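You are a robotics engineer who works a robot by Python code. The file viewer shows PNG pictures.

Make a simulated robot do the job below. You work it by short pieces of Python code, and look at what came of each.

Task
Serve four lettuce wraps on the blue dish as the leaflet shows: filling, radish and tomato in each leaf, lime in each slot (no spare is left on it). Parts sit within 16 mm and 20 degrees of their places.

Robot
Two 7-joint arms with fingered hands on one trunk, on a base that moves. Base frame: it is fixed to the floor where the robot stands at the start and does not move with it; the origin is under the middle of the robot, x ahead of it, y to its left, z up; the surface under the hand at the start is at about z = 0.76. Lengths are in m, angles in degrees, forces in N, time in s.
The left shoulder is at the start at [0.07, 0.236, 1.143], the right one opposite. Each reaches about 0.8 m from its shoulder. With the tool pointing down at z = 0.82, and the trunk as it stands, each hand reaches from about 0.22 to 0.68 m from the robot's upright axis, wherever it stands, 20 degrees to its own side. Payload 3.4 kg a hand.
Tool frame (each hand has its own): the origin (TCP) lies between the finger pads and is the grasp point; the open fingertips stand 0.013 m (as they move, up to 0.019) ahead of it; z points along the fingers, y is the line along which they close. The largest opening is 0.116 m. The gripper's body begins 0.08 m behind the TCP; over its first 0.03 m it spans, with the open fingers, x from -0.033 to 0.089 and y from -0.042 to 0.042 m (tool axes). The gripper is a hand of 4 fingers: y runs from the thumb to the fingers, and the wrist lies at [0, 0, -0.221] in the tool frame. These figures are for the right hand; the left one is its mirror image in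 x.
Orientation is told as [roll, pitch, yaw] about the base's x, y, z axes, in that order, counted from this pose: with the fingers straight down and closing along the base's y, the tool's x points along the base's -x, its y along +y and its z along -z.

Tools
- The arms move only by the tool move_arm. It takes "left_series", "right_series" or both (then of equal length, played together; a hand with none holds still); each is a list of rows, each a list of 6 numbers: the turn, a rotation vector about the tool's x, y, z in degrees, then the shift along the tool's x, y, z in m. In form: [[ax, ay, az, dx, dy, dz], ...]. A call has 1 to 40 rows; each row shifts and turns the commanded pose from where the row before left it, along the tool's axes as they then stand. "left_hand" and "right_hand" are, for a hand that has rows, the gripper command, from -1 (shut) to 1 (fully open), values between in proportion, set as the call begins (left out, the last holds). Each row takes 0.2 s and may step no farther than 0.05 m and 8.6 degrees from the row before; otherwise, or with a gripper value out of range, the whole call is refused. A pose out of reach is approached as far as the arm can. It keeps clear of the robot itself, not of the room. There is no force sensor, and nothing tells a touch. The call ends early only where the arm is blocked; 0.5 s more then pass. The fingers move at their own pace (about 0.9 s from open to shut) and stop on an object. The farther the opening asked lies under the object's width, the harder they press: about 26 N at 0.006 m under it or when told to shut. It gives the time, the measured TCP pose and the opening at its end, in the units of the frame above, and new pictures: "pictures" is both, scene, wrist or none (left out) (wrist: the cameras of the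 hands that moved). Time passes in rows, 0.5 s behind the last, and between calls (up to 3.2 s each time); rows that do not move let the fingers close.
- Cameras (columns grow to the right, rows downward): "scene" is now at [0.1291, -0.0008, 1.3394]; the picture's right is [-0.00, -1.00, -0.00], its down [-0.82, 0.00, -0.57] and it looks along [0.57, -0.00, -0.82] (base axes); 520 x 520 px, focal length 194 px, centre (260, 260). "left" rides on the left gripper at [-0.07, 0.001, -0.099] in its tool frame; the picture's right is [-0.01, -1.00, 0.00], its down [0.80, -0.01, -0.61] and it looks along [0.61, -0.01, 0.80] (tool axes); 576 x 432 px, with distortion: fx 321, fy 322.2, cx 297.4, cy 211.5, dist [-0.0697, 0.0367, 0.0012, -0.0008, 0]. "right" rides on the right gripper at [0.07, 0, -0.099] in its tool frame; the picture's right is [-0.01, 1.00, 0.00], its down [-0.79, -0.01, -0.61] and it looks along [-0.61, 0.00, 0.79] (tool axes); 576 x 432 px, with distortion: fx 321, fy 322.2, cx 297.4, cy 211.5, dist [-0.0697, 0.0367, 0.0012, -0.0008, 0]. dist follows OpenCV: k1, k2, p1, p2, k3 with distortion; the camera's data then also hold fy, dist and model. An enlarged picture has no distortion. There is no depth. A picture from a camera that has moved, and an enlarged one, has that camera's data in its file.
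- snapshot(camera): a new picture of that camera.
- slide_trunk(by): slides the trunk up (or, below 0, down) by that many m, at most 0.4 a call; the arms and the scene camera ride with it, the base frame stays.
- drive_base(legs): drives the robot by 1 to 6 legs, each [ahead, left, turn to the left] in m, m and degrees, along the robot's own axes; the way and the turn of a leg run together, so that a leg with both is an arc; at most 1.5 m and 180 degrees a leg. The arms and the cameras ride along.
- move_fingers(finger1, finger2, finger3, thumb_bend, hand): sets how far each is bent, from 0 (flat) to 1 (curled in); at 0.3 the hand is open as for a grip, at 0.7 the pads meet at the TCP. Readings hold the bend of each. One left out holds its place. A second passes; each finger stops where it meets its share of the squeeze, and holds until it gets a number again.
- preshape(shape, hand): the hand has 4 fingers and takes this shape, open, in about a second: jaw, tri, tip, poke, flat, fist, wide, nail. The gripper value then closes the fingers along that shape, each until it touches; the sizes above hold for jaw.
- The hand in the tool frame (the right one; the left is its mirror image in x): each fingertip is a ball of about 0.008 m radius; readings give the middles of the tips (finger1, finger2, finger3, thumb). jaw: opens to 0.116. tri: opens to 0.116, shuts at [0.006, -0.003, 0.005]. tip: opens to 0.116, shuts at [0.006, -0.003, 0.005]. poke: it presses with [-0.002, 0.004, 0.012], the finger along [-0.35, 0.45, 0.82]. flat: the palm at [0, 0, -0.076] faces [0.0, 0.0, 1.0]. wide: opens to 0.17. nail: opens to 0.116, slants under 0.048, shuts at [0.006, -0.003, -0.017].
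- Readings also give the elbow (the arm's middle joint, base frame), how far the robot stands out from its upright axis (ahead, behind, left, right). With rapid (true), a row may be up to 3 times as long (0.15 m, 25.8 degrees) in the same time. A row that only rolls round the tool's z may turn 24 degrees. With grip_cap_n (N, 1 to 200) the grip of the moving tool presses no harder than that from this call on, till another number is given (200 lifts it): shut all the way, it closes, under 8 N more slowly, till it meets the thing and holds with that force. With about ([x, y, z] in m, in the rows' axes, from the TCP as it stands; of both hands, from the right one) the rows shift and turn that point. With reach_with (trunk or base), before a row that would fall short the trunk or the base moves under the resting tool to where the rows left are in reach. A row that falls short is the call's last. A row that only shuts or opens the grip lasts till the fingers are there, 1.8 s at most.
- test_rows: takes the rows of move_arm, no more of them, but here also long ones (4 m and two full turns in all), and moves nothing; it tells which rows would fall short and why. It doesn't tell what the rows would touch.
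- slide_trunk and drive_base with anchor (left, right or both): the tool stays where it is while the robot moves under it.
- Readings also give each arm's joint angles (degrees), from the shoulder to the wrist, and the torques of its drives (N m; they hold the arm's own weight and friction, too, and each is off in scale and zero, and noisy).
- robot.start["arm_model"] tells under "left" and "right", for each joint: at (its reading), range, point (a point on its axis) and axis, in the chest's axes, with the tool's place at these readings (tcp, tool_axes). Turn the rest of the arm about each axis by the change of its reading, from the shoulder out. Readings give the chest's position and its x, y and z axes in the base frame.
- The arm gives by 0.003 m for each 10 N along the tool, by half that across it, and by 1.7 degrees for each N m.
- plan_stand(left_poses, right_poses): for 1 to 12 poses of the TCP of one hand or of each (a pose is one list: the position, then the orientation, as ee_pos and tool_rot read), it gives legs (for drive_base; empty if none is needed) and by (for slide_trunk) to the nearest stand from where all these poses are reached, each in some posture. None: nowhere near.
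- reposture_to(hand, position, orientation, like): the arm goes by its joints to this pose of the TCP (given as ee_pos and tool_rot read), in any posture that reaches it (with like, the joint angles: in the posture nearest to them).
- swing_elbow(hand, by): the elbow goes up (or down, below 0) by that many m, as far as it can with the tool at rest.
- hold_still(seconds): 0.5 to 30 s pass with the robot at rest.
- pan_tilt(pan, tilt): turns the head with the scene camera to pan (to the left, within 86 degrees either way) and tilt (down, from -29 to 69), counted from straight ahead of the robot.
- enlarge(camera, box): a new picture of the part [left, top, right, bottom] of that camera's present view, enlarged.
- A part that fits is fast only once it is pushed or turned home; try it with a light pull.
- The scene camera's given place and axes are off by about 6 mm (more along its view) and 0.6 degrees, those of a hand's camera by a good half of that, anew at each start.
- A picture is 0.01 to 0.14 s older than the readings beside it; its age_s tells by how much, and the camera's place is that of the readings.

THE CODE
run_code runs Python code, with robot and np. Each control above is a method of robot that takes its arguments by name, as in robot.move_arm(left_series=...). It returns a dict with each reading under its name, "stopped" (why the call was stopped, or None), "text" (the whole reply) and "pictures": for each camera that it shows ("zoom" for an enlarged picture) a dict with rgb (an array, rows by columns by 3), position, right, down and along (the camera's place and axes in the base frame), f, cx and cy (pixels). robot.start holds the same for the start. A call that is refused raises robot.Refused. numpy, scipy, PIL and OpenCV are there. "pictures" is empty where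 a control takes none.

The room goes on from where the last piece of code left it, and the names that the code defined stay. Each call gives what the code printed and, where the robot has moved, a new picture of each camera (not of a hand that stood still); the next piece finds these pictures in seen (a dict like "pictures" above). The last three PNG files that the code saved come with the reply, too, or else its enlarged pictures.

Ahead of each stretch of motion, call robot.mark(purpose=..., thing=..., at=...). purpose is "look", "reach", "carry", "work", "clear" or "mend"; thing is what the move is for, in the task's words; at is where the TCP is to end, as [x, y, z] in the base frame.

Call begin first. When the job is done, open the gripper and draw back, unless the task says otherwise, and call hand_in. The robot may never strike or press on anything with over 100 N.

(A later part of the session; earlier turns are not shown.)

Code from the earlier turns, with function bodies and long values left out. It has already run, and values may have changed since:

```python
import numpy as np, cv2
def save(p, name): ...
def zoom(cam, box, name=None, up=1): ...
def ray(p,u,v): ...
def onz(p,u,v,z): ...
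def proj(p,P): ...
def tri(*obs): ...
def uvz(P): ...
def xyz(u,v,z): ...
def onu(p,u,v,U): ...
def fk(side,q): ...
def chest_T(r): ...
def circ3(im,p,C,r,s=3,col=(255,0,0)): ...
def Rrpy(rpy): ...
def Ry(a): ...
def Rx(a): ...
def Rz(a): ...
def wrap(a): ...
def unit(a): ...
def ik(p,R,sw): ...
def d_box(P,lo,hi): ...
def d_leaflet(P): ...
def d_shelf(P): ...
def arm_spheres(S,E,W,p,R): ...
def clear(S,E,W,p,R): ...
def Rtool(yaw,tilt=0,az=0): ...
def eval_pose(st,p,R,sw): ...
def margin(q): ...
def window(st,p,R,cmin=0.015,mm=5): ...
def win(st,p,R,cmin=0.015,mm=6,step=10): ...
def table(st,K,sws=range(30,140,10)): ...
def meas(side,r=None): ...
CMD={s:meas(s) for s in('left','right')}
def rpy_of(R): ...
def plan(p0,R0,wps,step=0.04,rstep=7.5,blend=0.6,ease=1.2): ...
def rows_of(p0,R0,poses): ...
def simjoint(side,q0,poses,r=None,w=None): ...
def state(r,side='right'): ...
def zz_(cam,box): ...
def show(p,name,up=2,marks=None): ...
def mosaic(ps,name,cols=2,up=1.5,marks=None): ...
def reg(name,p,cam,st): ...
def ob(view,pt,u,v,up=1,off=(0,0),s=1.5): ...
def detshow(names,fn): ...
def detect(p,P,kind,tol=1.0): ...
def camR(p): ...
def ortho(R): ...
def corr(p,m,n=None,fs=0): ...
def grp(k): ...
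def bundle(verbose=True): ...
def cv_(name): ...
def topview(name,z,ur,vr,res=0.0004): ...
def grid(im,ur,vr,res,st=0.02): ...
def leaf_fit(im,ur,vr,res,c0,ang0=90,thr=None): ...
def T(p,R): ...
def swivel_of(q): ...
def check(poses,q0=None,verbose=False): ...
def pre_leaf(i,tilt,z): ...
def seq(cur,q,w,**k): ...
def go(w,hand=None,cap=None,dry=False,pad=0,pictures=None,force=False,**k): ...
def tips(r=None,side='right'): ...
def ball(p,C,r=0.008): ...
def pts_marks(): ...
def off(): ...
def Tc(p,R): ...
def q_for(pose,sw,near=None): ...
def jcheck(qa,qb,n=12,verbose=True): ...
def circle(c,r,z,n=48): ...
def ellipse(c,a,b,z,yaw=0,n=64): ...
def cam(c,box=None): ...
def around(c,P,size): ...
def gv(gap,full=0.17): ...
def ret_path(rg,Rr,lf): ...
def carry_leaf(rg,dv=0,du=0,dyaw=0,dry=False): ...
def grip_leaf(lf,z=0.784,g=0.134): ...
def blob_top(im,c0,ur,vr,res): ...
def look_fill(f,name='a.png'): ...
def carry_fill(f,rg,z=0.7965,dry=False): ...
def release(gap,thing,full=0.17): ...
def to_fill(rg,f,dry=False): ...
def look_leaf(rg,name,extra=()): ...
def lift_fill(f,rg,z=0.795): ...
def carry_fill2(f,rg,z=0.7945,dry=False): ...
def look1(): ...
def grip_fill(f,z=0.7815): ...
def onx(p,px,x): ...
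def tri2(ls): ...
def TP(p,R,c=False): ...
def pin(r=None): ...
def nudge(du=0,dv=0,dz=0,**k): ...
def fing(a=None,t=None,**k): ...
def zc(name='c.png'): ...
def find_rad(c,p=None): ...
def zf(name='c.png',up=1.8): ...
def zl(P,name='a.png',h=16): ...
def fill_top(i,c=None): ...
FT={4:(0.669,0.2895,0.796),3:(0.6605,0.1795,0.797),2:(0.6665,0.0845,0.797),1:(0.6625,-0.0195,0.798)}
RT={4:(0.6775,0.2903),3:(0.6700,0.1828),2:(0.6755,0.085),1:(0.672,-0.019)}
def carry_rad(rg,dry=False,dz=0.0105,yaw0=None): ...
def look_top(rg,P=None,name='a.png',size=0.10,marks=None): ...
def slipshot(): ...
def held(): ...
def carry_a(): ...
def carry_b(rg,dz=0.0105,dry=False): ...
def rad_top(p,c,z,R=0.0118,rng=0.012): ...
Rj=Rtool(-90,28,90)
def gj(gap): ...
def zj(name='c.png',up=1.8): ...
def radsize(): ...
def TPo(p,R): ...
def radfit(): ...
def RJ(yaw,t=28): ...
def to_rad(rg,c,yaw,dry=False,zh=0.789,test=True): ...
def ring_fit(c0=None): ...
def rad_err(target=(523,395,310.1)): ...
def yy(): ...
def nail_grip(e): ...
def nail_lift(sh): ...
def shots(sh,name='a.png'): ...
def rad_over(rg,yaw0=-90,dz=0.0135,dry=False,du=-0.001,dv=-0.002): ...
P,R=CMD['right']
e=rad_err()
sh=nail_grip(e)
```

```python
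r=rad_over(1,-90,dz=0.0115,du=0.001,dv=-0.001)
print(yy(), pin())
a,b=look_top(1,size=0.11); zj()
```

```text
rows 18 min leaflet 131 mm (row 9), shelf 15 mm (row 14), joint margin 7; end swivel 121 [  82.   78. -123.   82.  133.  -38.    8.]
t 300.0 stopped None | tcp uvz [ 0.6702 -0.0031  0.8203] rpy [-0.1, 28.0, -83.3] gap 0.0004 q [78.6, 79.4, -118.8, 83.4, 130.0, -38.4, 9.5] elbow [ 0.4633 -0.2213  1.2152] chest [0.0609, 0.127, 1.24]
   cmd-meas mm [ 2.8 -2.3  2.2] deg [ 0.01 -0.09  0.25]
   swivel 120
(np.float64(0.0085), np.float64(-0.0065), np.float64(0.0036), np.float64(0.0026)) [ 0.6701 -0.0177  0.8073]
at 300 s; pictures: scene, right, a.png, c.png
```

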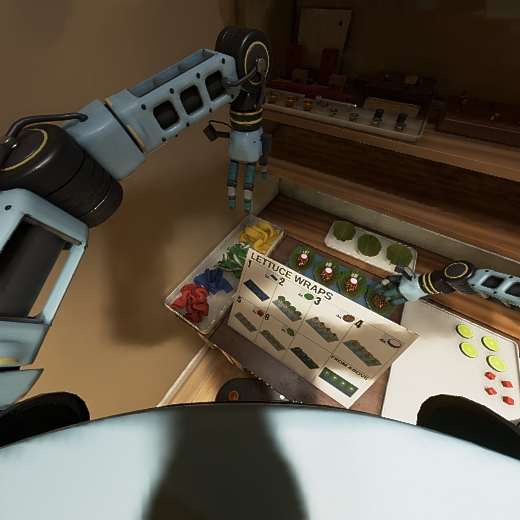

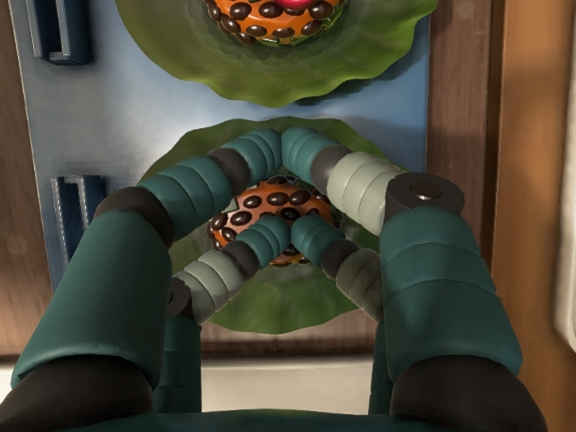

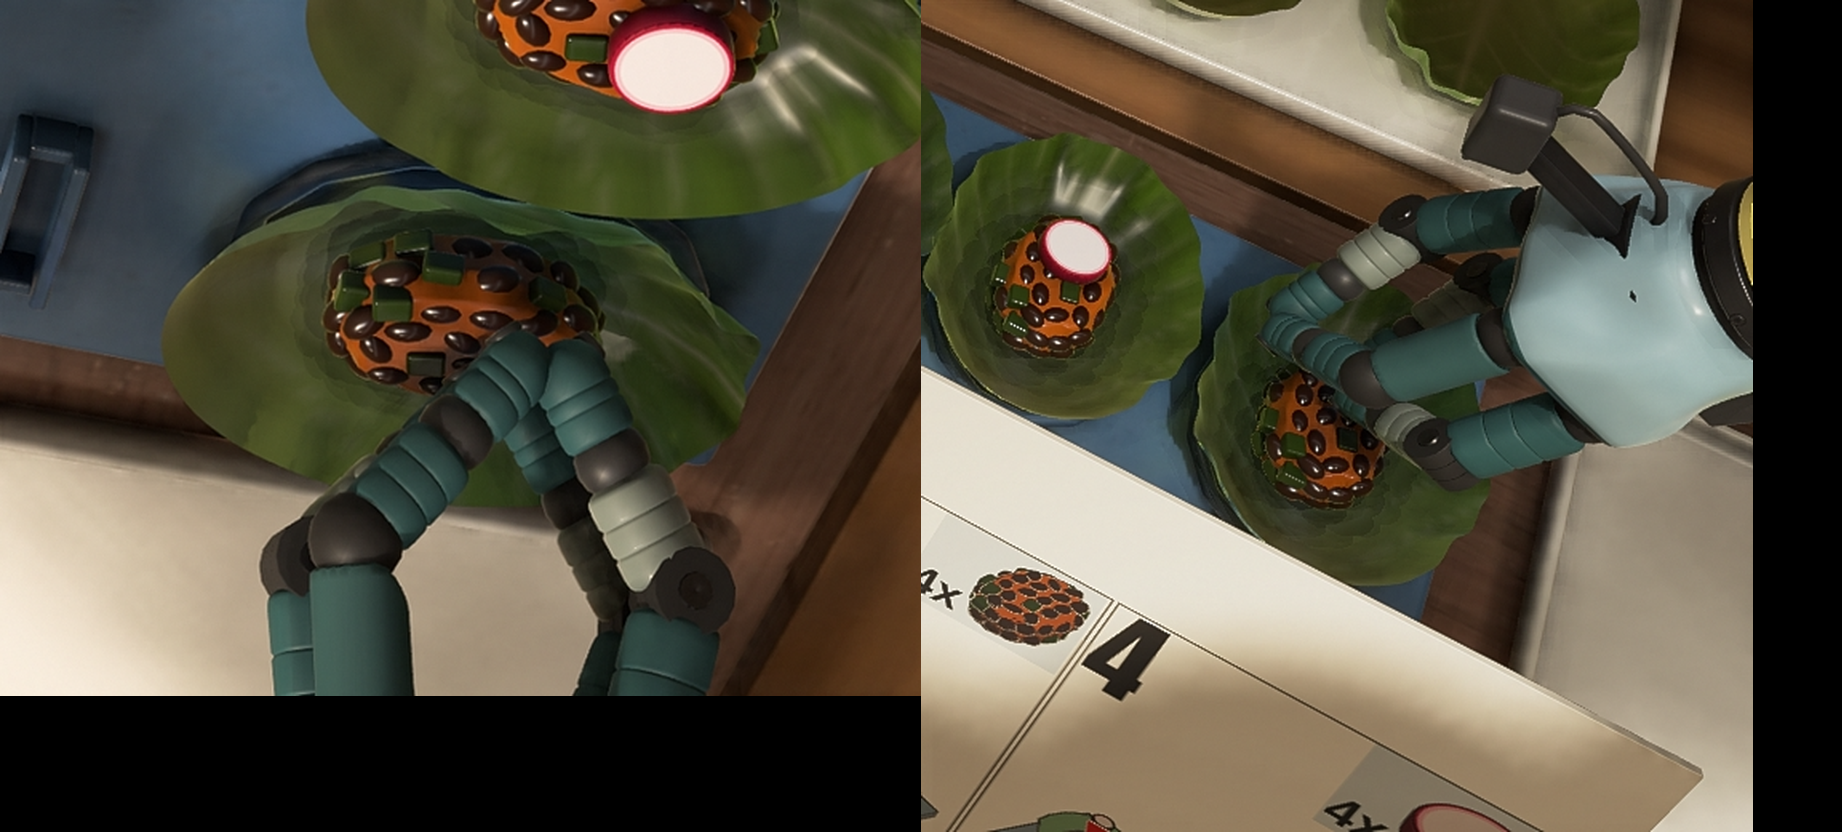

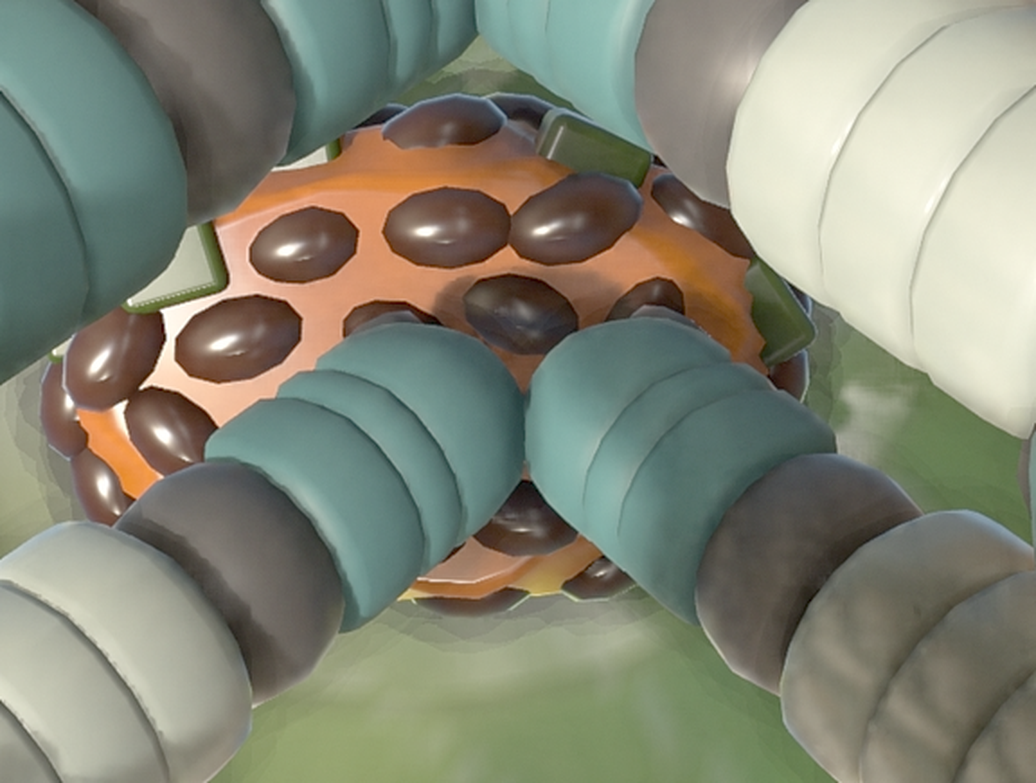

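```python
pl=cam('left'); show(pl,'a.png',2.2)
ps=cam('scene',[360,270,520,430]); show(ps,'b.png',2.0)
```

```text
at 300 s; pictures: a.png, b.png
```

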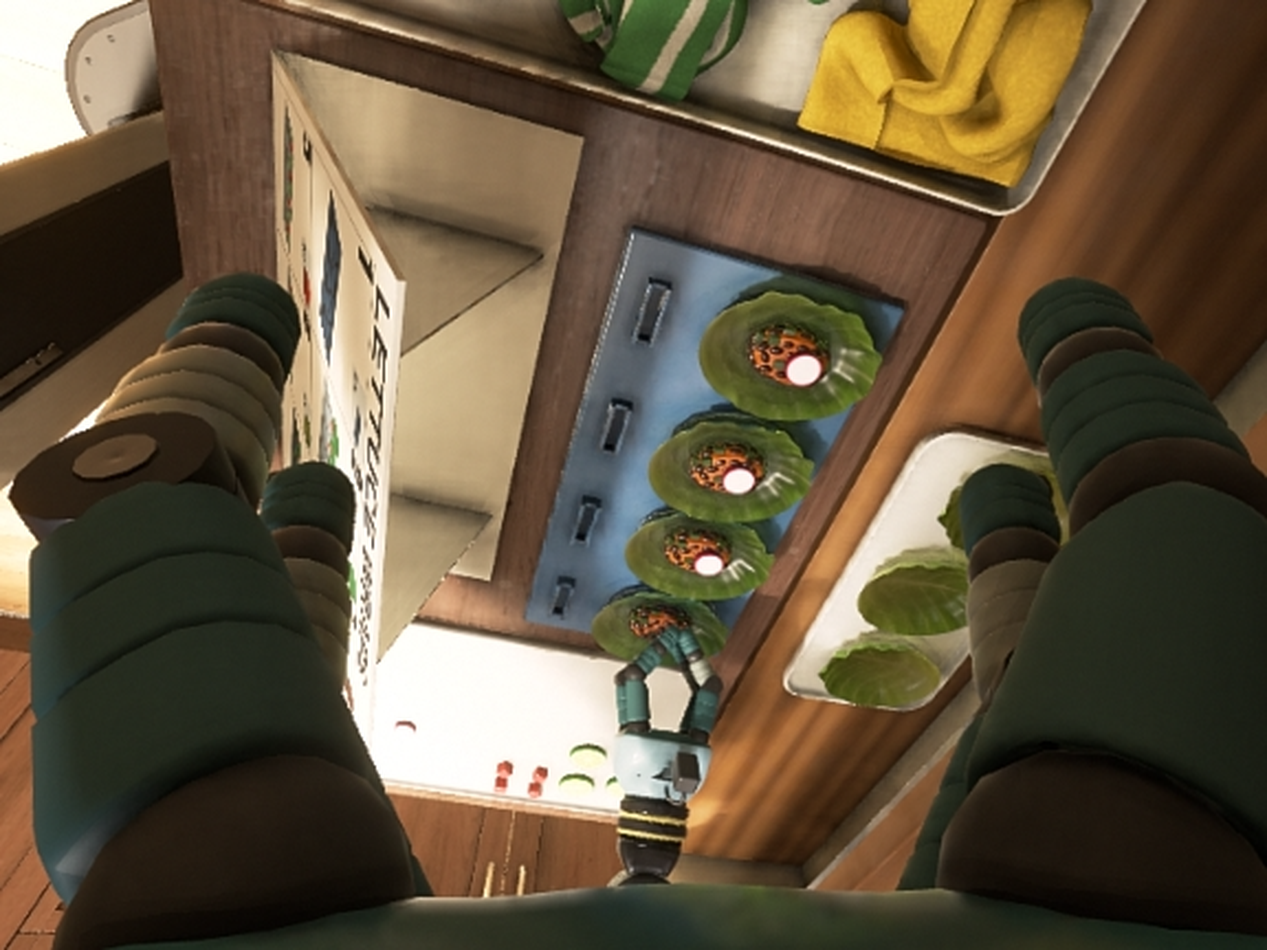

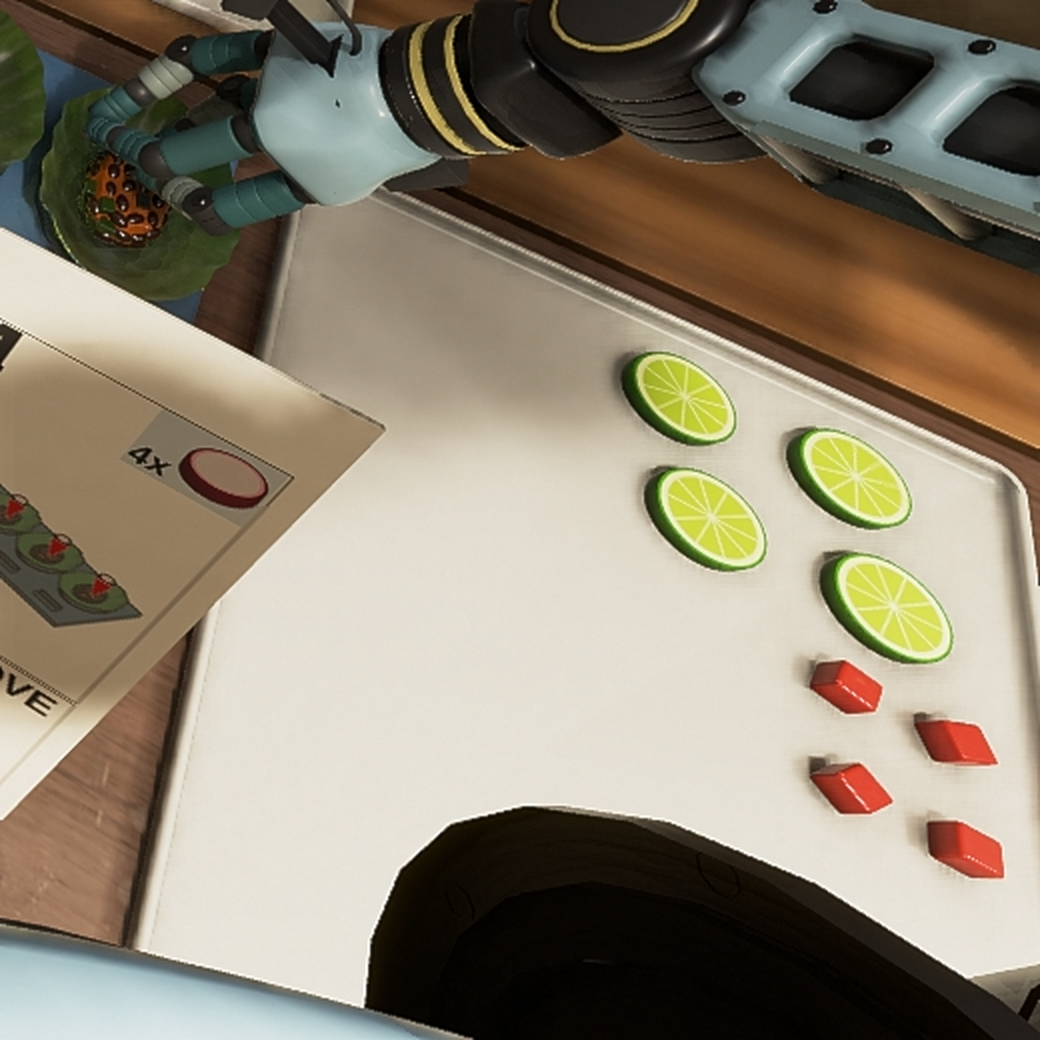

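```python
pl=cam('left',[160,312,208,348]); pl2=dict(pl,rgb=(255*(pl['rgb']/255.)**1.5).astype(np.uint8)); show(pl2,'a.png',1.8)
im=pl['rgb'].astype(float); m=(im[...,0]-im[...,1])>25; ys,xs=np.nonzero(m); print(xs.min(),xs.max(),ys.min(),ys.max())
```

```text
0 354 39 279
at 300 s; pictures: a.png
```

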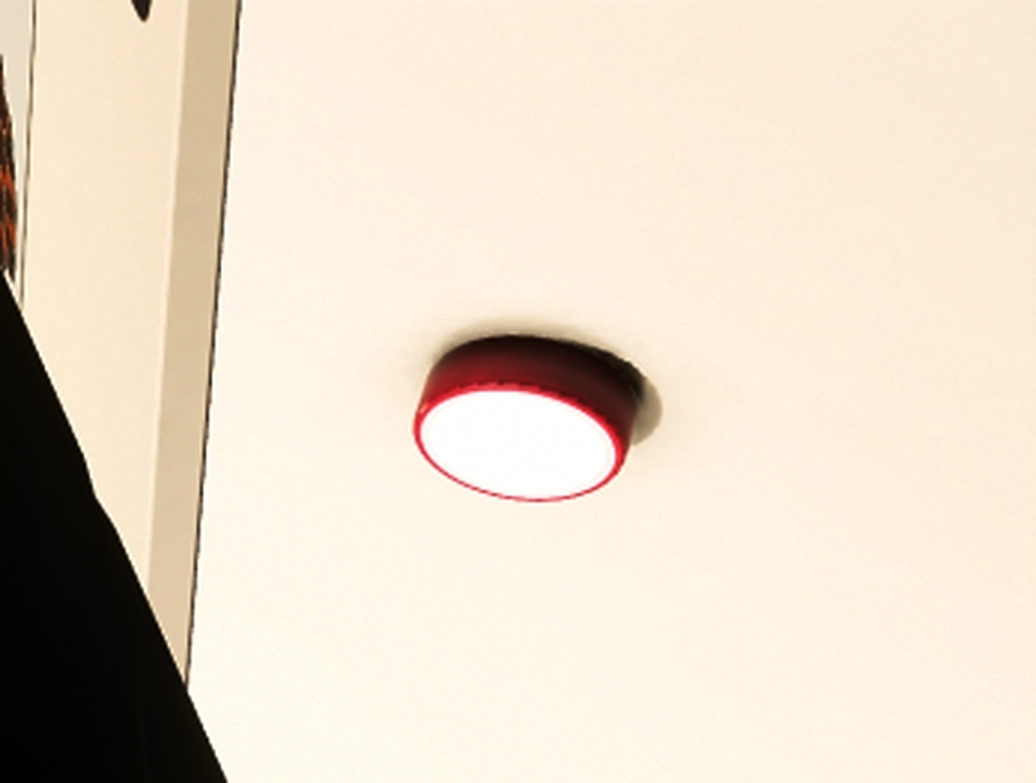

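```python
def hit(p,x,y,z):
    o,d=ray(p,x,y); return uvz(o+d*(z-o[2])/d[2])
c=hit(pl,520/1.8,444/1.8,0.7757); print(c)
pk=around('left',xyz(0.6535,-0.3006,0.7758),0.12); q=proj(pk,xyz(0.6535,-0.3006,0.7758))[0]; q2=proj(pk,xyz(0.6546,-0.3725,0.7758))[0]; print(q*1.8,q2*1.8)
pk2=dict(pk,rgb=(255*(pk['rgb']/255.)**1.8).astype(np.uint8)); show(pk2,'a.png',1.8)
```

```text
[ 0.4305 -0.311   0.7757]
[523.2342 387.1499] [466.4538 527.5207]
at 300 s; pictures: a.png
```

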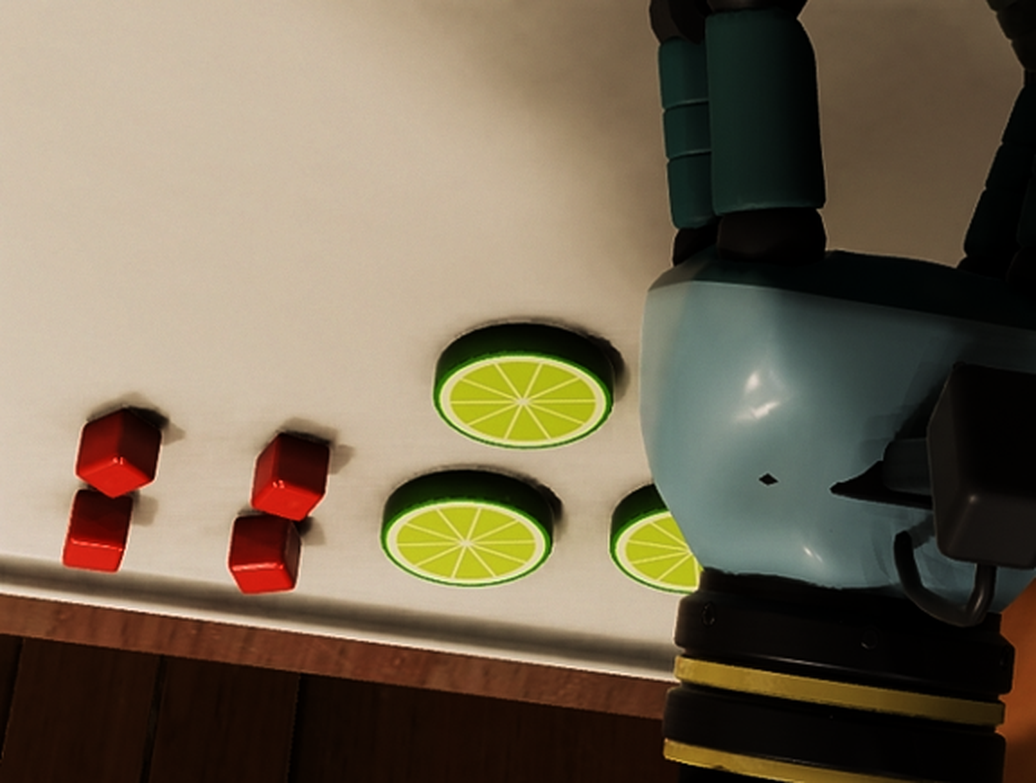

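```python
b=np.array([0.6535,-0.3006,0.7758])-hit(pk,522/1.8,401/1.8,0.7758); print(b); c4=(c+b)[:2]; print(c4)
for y in (-90,-100,-110): 
    print(y,end=' '); to_rad(1,c4,y,test=False)
```

```text
[-0.0012  0.0065  0.    ]
[ 0.4293 -0.3045]
-90 rows 12 min leaflet 130 mm (row 5), shelf 18 mm (row 0), joint margin 9; end swivel 130 [  87.  130. -138.   87.  131.  -53.  -38.]
-100 rows 12 min leaflet 132 mm (row 5), shelf 18 mm (row 0), joint margin 10; end swivel 129 [  88.  134. -137.   89.  131.  -50.  -31.]
-110 rows 12 min leaflet 134 mm (row 5), shelf 18 mm (row 0), joint margin 9; end swivel 128 [  88.  137. -137.   91.  131.  -46.  -24.]
at 300 s; pictures: none, as the robot has not moved
```

```python
def to_rad(rg,c,yaw,dry=False,zh=0.789,test=True,purpose='reach',**k):
    p=pin(); Rp=RJ(yaw)
    w=[(*TP((p[0]-0.0005,p[1]-0.001,0.823),Rj),0.014)]
    if rg>1: w+=[TP((0.63,p[1]-0.06,0.831),Rj)]
    w+=[TP((0.58,-0.14,0.830),RJ(-90+(yaw+90)*0.3)),TP((c[0]+0.008,c[1]+0.025,0.812),Rp),(*TP((*c,zh),Rp),0.02)]
    if not test: return check(plan(*CMD['right'],w,blend=0.45,step=0.045))
    robot.mark(purpose=purpose,thing='radish slice',at=list(TP((*c,0.778),Rp)[0]))
    return go(w,blend=0.45,dry=dry,step=0.045,**k)
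r=to_rad(1,c4+[0.002,-0.002],-90,purpose='mend',hand=gj(0.033),cap=200); print(pin()); TG=(520,384,310.1); e=rad_err(TG); zj()
```

```text
rows 12 min leaflet 131 mm (row 5), shelf 18 mm (row 0), joint margin 9; end swivel 130 [  87.  130. -138.   86.  131.  -54.  -39.]
t 303.0 stopped None | tcp uvz [ 0.429  -0.2886  0.8011] rpy [0.0, 28.2, -83.2] gap 0.0321 q [89.5, 132.3, -137.5, 86.8, 128.0, -54.8, -37.2] elbow [ 0.2346 -0.3145  1.2218] chest [0.0599, 0.1269, 1.2406]
   cmd-meas mm [ 2.3 -3.2  0.9] deg [-0.2  -0.02  0.2 ]
   swivel 128
[ 0.429  -0.3032  0.7881]
ring [543.25 389.27 290.02   0.98] 72 move uvz mm [ 1.5 -2.4 -9.2]
at 303 s; pictures: scene, right, c.png
```

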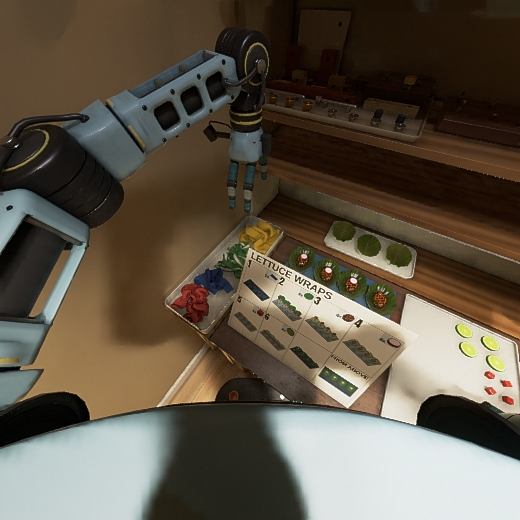

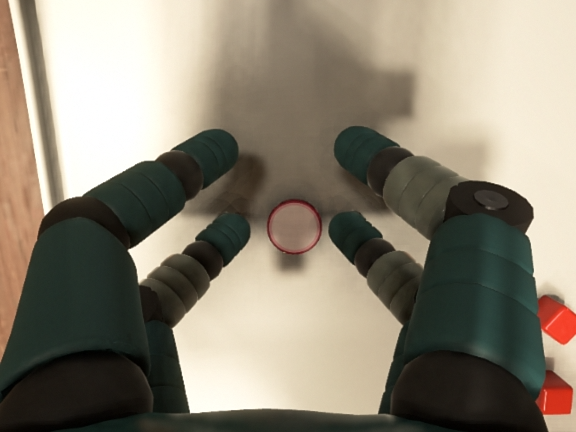

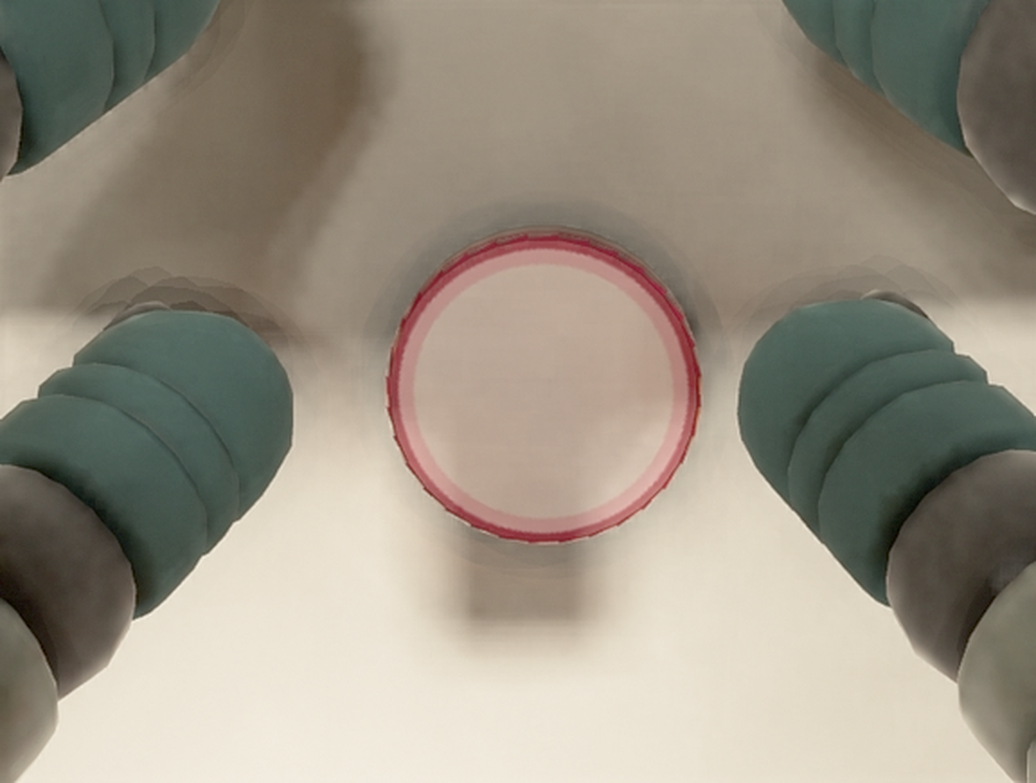

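```python
e=rad_err(TG); P,R=CMD['right']
r=go([(P+e,R,0.005)],ease=0.7); print(pin(),yy()); e=rad_err(TG); zj()
```

```text
ring [543.22 389.28 290.04   0.98] 72 move uvz mm [ 1.5 -2.4 -9.2]
rows 3 min leaflet 223 mm (row 0), shelf 237 mm (row 0), joint margin 7; end swivel 127 [  92.  131. -140.   83.  128.  -55.  -38.]
t 304.0 stopped None | tcp uvz [ 0.4296 -0.291   0.7932] rpy [-0.1, 28.2, -83.2] gap 0.0321 q [91.5, 131.4, -139.3, 84.6, 128.2, -55.0, -38.0] elbow [ 0.2394 -0.3132  1.2166] chest [0.06, 0.1267, 1.2406]
   cmd-meas mm [ 3.2 -3.2 -0.4] deg [-0.19 -0.11  0.15]
   swivel 128
[ 0.4296 -0.3056  0.7802] (np.float64(0.0247), np.float64(-0.0235), np.float64(0.0051), np.float64(0.0054))
ring [510.72 372.6  305.75   0.99] 72 move uvz mm [-0.8  0.5 -2. ]
at 304 s; pictures: scene, right, c.png
```

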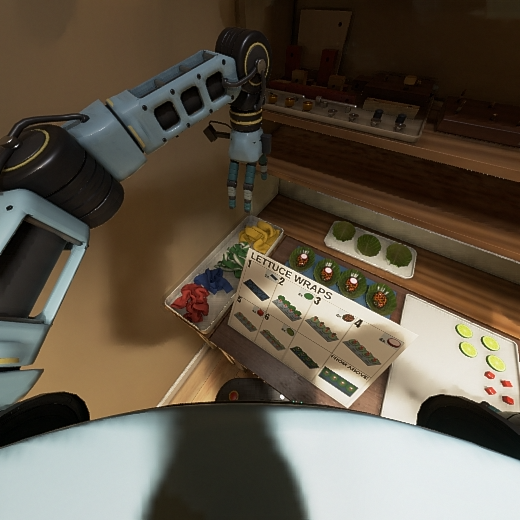

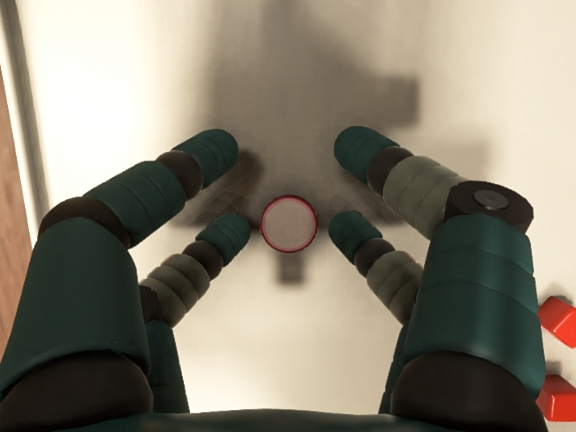

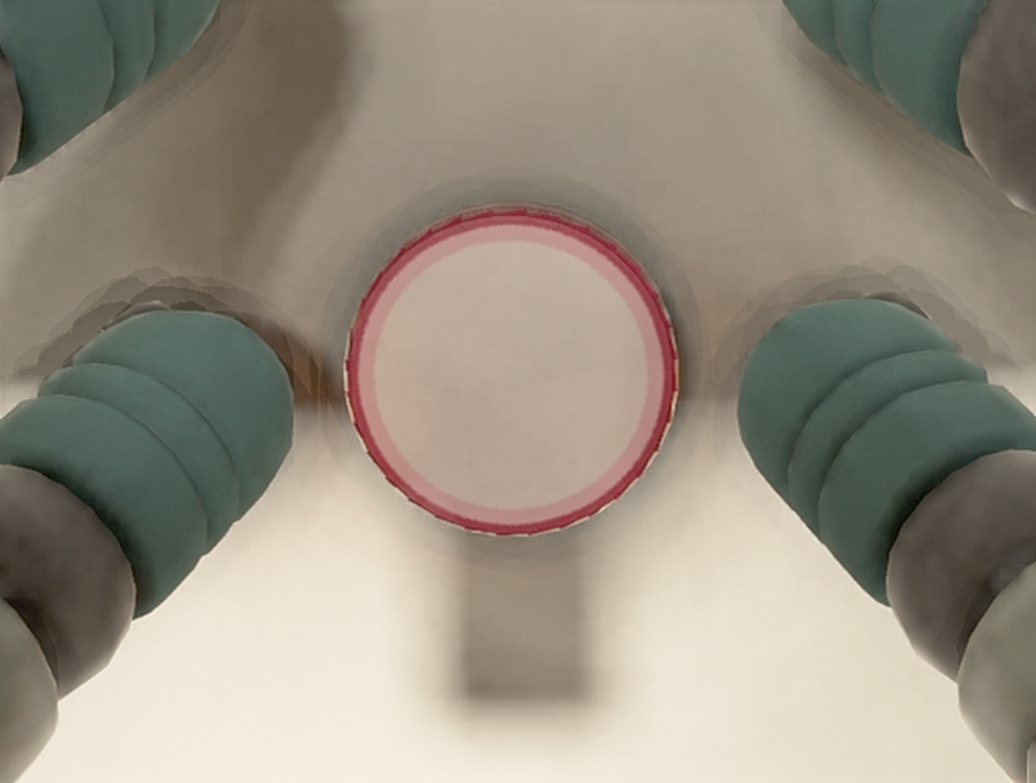

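```python
e=rad_err((517,380,310.1)); sh=nail_grip(e); shots(sh); print([s_[1] for s_ in sh])
```

```text
ring [510.74 372.6  305.72   0.99] 72 move uvz mm [-0.5  0.2 -2. ]
rows 4 min leaflet 225 mm (row 0), shelf 240 mm (row 0), joint margin 7; end swivel 128 [  93.  131. -140.   83.  128.  -55.  -38.]
t 305.3 stopped None | tcp uvz [ 0.4309 -0.2914  0.7919] rpy [0.0, 27.9, -83.2] gap 0.0021 q [91.7, 131.4, -139.6, 84.6, 128.1, -54.7, -38.0] elbow [ 0.2408 -0.3123  1.2115] chest [0.0599, 0.1269, 1.2406]
   cmd-meas mm [ 1.4 -2.7 -1.1] deg [0.1  0.01 0.2 ]
   swivel 128
[ 0.4308 -0.306   0.7789] (np.float64(0.0149), np.float64(-0.0177), np.float64(0.005), np.float64(0.0056))
rows 2 min leaflet 225 mm (row 0), shelf 240 mm (row 1), joint margin 6; end swivel 128 [  93.  130. -141.   83.  128.  -55.  -38.]
t 306.1 stopped None | tcp uvz [ 0.4313 -0.2919  0.7921] rpy [-0.1, 28.0, -83.3] gap 0.0021 q [92.1, 131.0, -139.9, 84.1, 128.2, -54.8, -38.0] elbow [ 0.2406 -0.3135  1.2151] chest [0.0595, 0.128, 1.2408]
   cmd-meas mm [ 0.9 -2.1 -3.5] deg [ 0.01 -0.09  0.25]
   swivel 128
[ 0.4313 -0.3066  0.7791] (np.float64(0.0109), np.float64(-0.0141), np.float64(0.0041), np.float64(0.0039)) [-2.72, -0.43, 2.47, -0.51, -0.23, 0.36, -0.08]
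[(120, 303, 183), (119, 302, 183)]
at 306 s; pictures: scene, right, a.png
```

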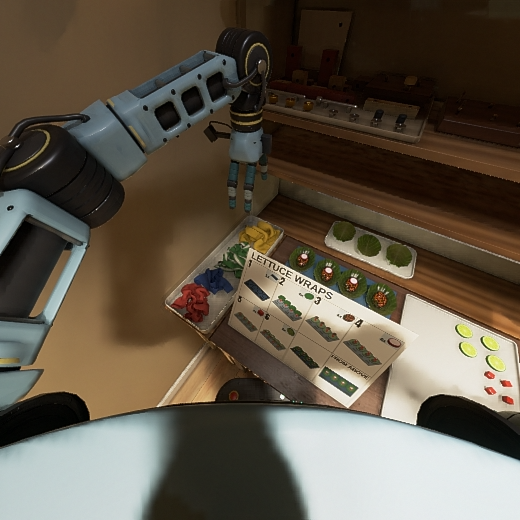

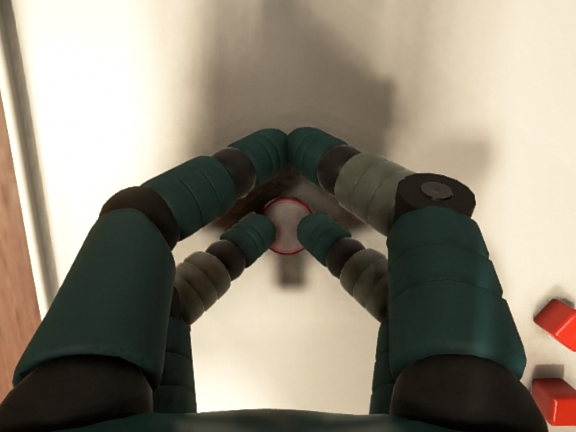

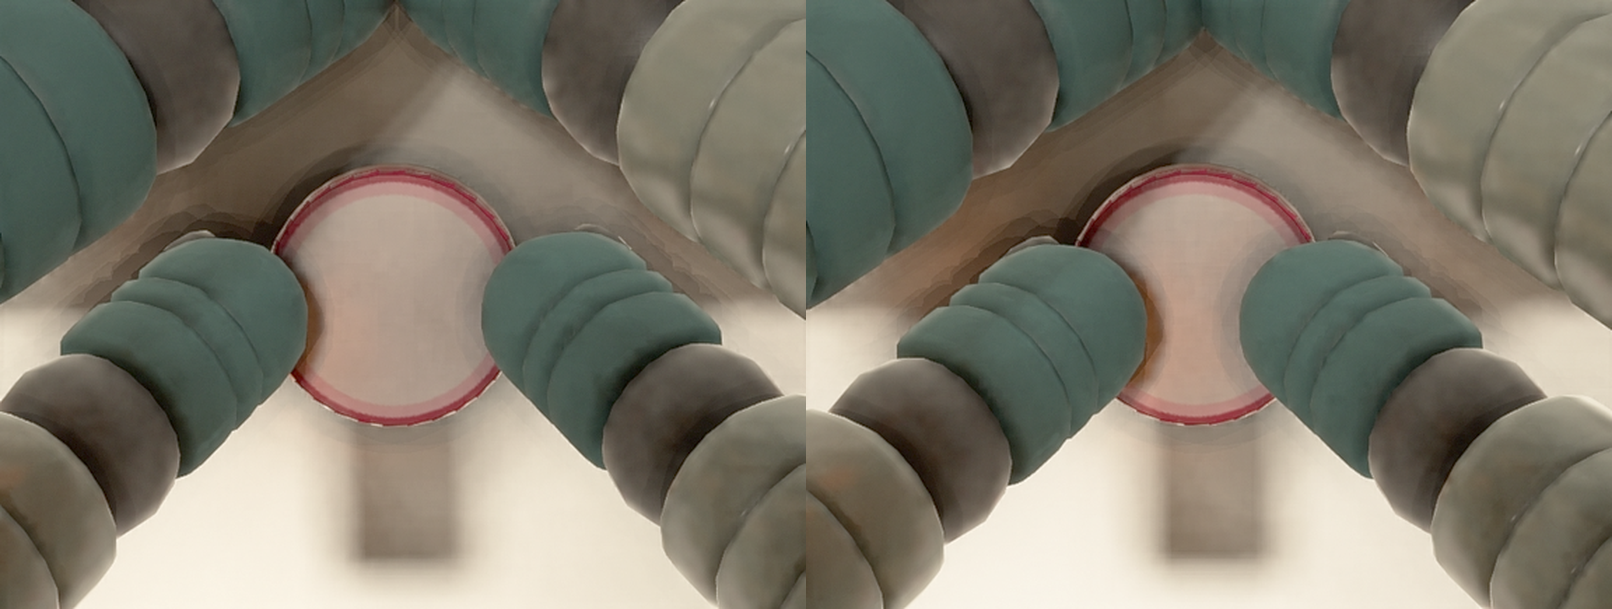

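```python
robot.mark(purpose='carry',thing='radish slice onto a filling',at=list(TP((*RT[1],FT[1][2]+0.012),Rj)[0]))
nail_lift(sh); shots(sh[1:])
```

```text
rows 3 min leaflet 225 mm (row 2), shelf 237 mm (row 2), joint margin 6; end swivel 127 [  91.  131. -139.   84.  128.  -56.  -38.]
t 307.1 stopped None | tcp uvz [ 0.431  -0.2915  0.799 ] rpy [-0.1, 28.0, -83.3] gap 0.0018 q [90.5, 131.8, -138.2, 85.5, 128.0, -55.0, -37.5] elbow [ 0.2408 -0.3121  1.22  ] chest [0.0607, 0.1253, 1.2402]
   cmd-meas mm [ 1.3 -2.6 -0.4] deg [ 0.01 -0.09  0.25]
   swivel 127
[ 0.4309 -0.3061  0.786 ] (np.float64(0.0109), np.float64(-0.0141), np.float64(0.0041), np.float64(0.0039))
[(120, 303, 183), (119, 302, 183), (118, 301, 183)]
at 307 s; pictures: scene, right, a.png
```

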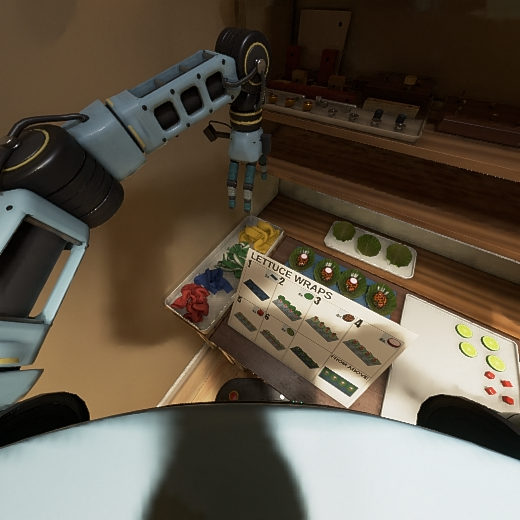

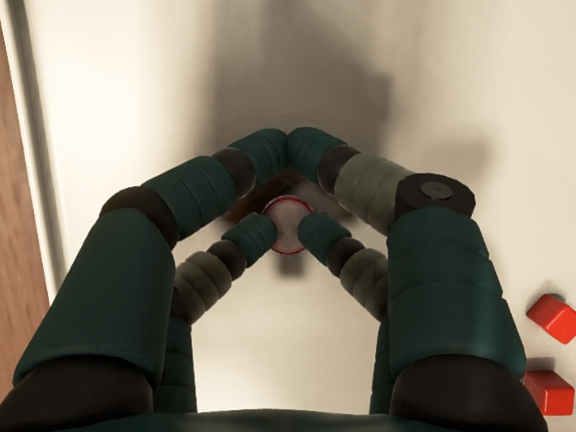

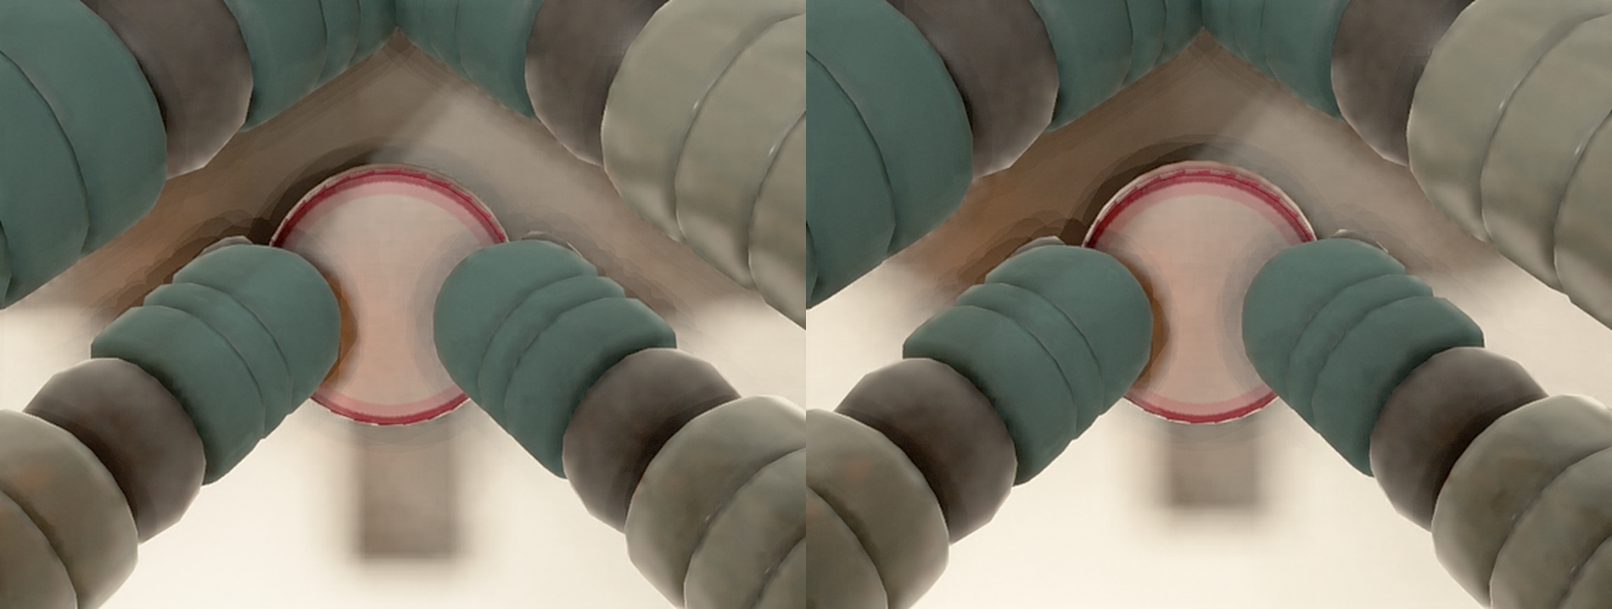

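```python
r=rad_over(1,-90,dz=0.0135,du=0.002,dv=-0.002)
print(yy(), pin())
a,b=look_top(1,size=0.11); zj()
```

```text
rows 15 min leaflet 132 mm (row 6), shelf 14 mm (row 12), joint margin 10; end swivel 121 [  82.   78. -123.   82.  132.  -39.    8.]
t 310.5 stopped None | tcp uvz [ 0.6739 -0.0056  0.8257] rpy [-0.1, 28.1, -83.3] gap 0.0017 q [78.8, 79.7, -118.3, 83.0, 130.0, -39.4, 9.4] elbow [ 0.4621 -0.224   1.2128] chest [0.0611, 0.1281, 1.2406]
   cmd-meas mm [ 0.1 -0.8 -1.2] deg [-0.09 -0.1   0.25]
   swivel 119
(np.float64(0.0109), np.float64(-0.0141), np.float64(0.0041), np.float64(0.0039)) [ 0.6739 -0.0202  0.8127]
at 310 s; pictures: scene, right, a.png, c.png
```

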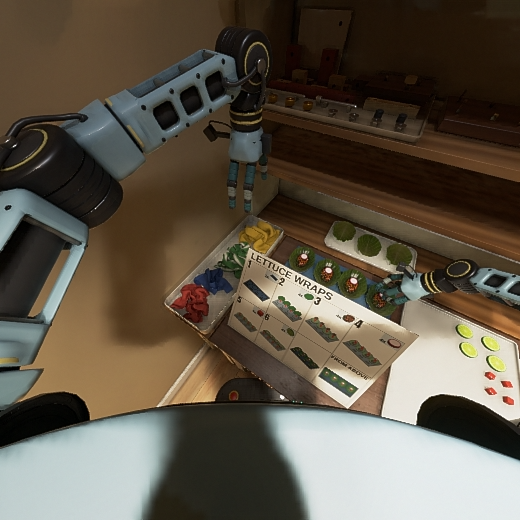

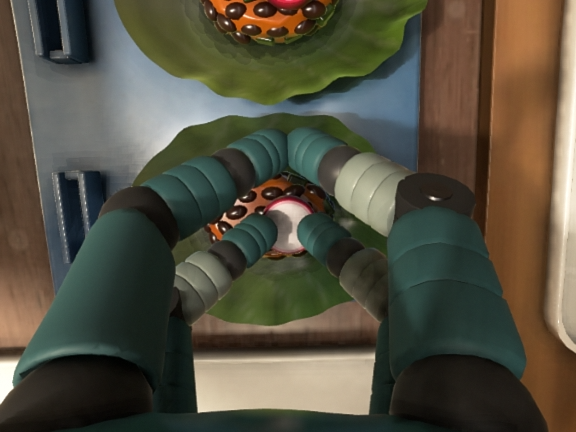

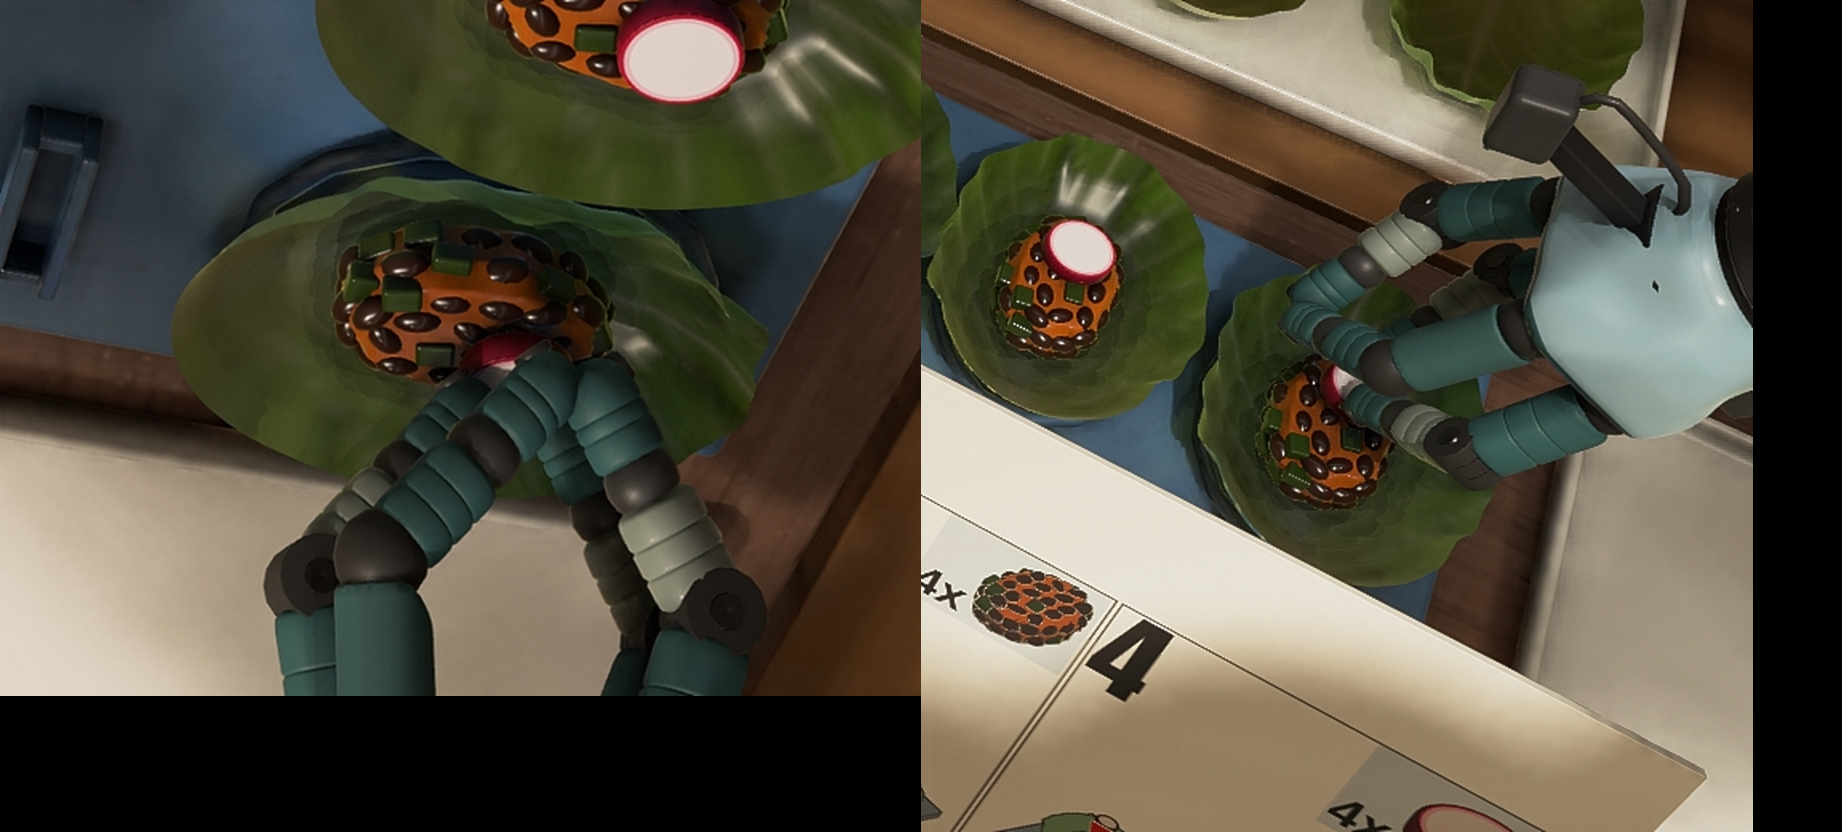

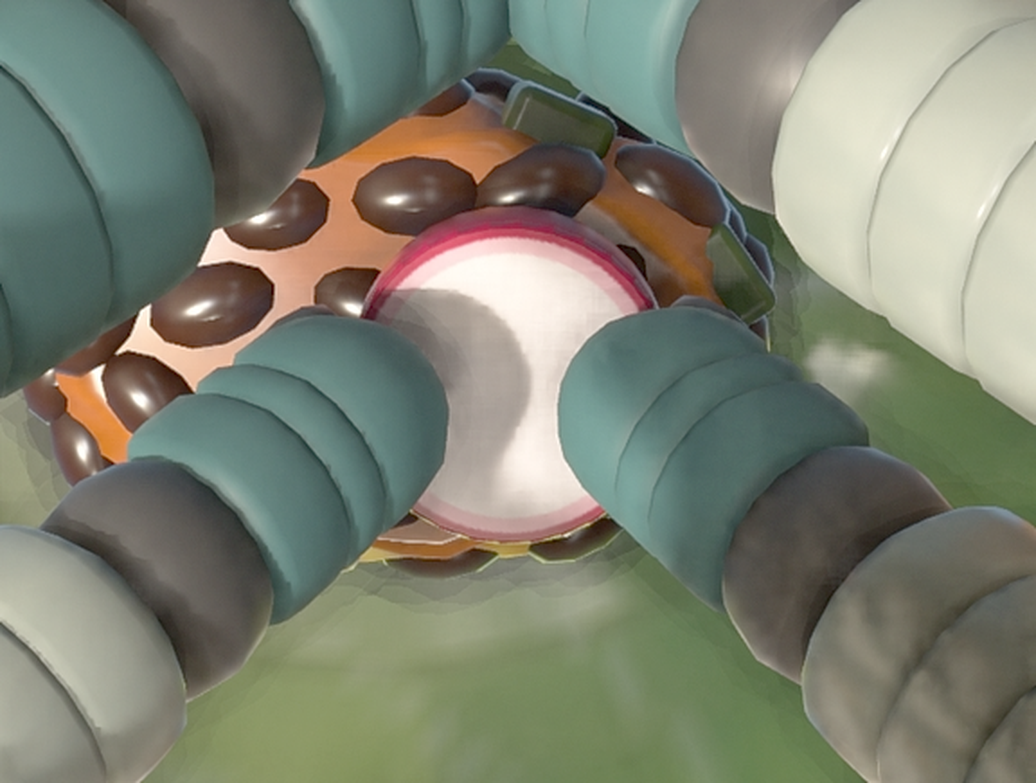

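```python
r=nudge(-0.0005,0.0015,-0.003); print(pin(),yy())
r=release(0.029,'radish slice',0.116); print(pin(),yy())
a,b=look_top(1,size=0.11); zj()
```

```text
rows 1 min leaflet 160 mm (row 0), shelf 19 mm (row 0), joint margin 29; end swivel 120 [  78.   79. -118.   82.  131.  -39.    8.]
t 311.0 stopped None | tcp uvz [ 0.6738 -0.0041  0.8219] rpy [-0.1, 28.0, -83.3] gap 0.0017 q [78.4, 79.1, -118.3, 82.7, 130.2, -38.8, 9.3] elbow [ 0.4659 -0.2221  1.2129] chest [0.061, 0.1282, 1.2407]
   cmd-meas mm [-0.3 -0.7 -0.4] deg [ 0.01 -0.09  0.25]
   swivel 119
[ 0.6737 -0.0188  0.8089] (np.float64(0.0109), np.float64(-0.0141), np.float64(0.0041), np.float64(0.0039))
rows 1 min leaflet 160 mm (row 0), shelf 19 mm (row 0), joint margin 29; end swivel 120 [  78.   79. -118.   82.  131.  -39.    8.]
t 312.0 stopped None | tcp uvz [ 0.6737 -0.0024  0.8201] rpy [-0.1, 28.0, -83.3] gap 0.0283 q [78.2, 79.0, -118.4, 82.6, 130.4, -38.7, 9.1] elbow [ 0.4661 -0.2246  1.2129] chest [0.0611, 0.1281, 1.2406]
   cmd-meas mm [-0.2 -2.5  1.4] deg [ 0.01 -0.09  0.25]
   swivel 120
[ 0.6736 -0.017   0.8071] (np.float64(0.024), np.float64(-0.0238), np.float64(0.0053), np.float64(0.0053))
at 312 s; pictures: scene, right, a.png, c.png
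```

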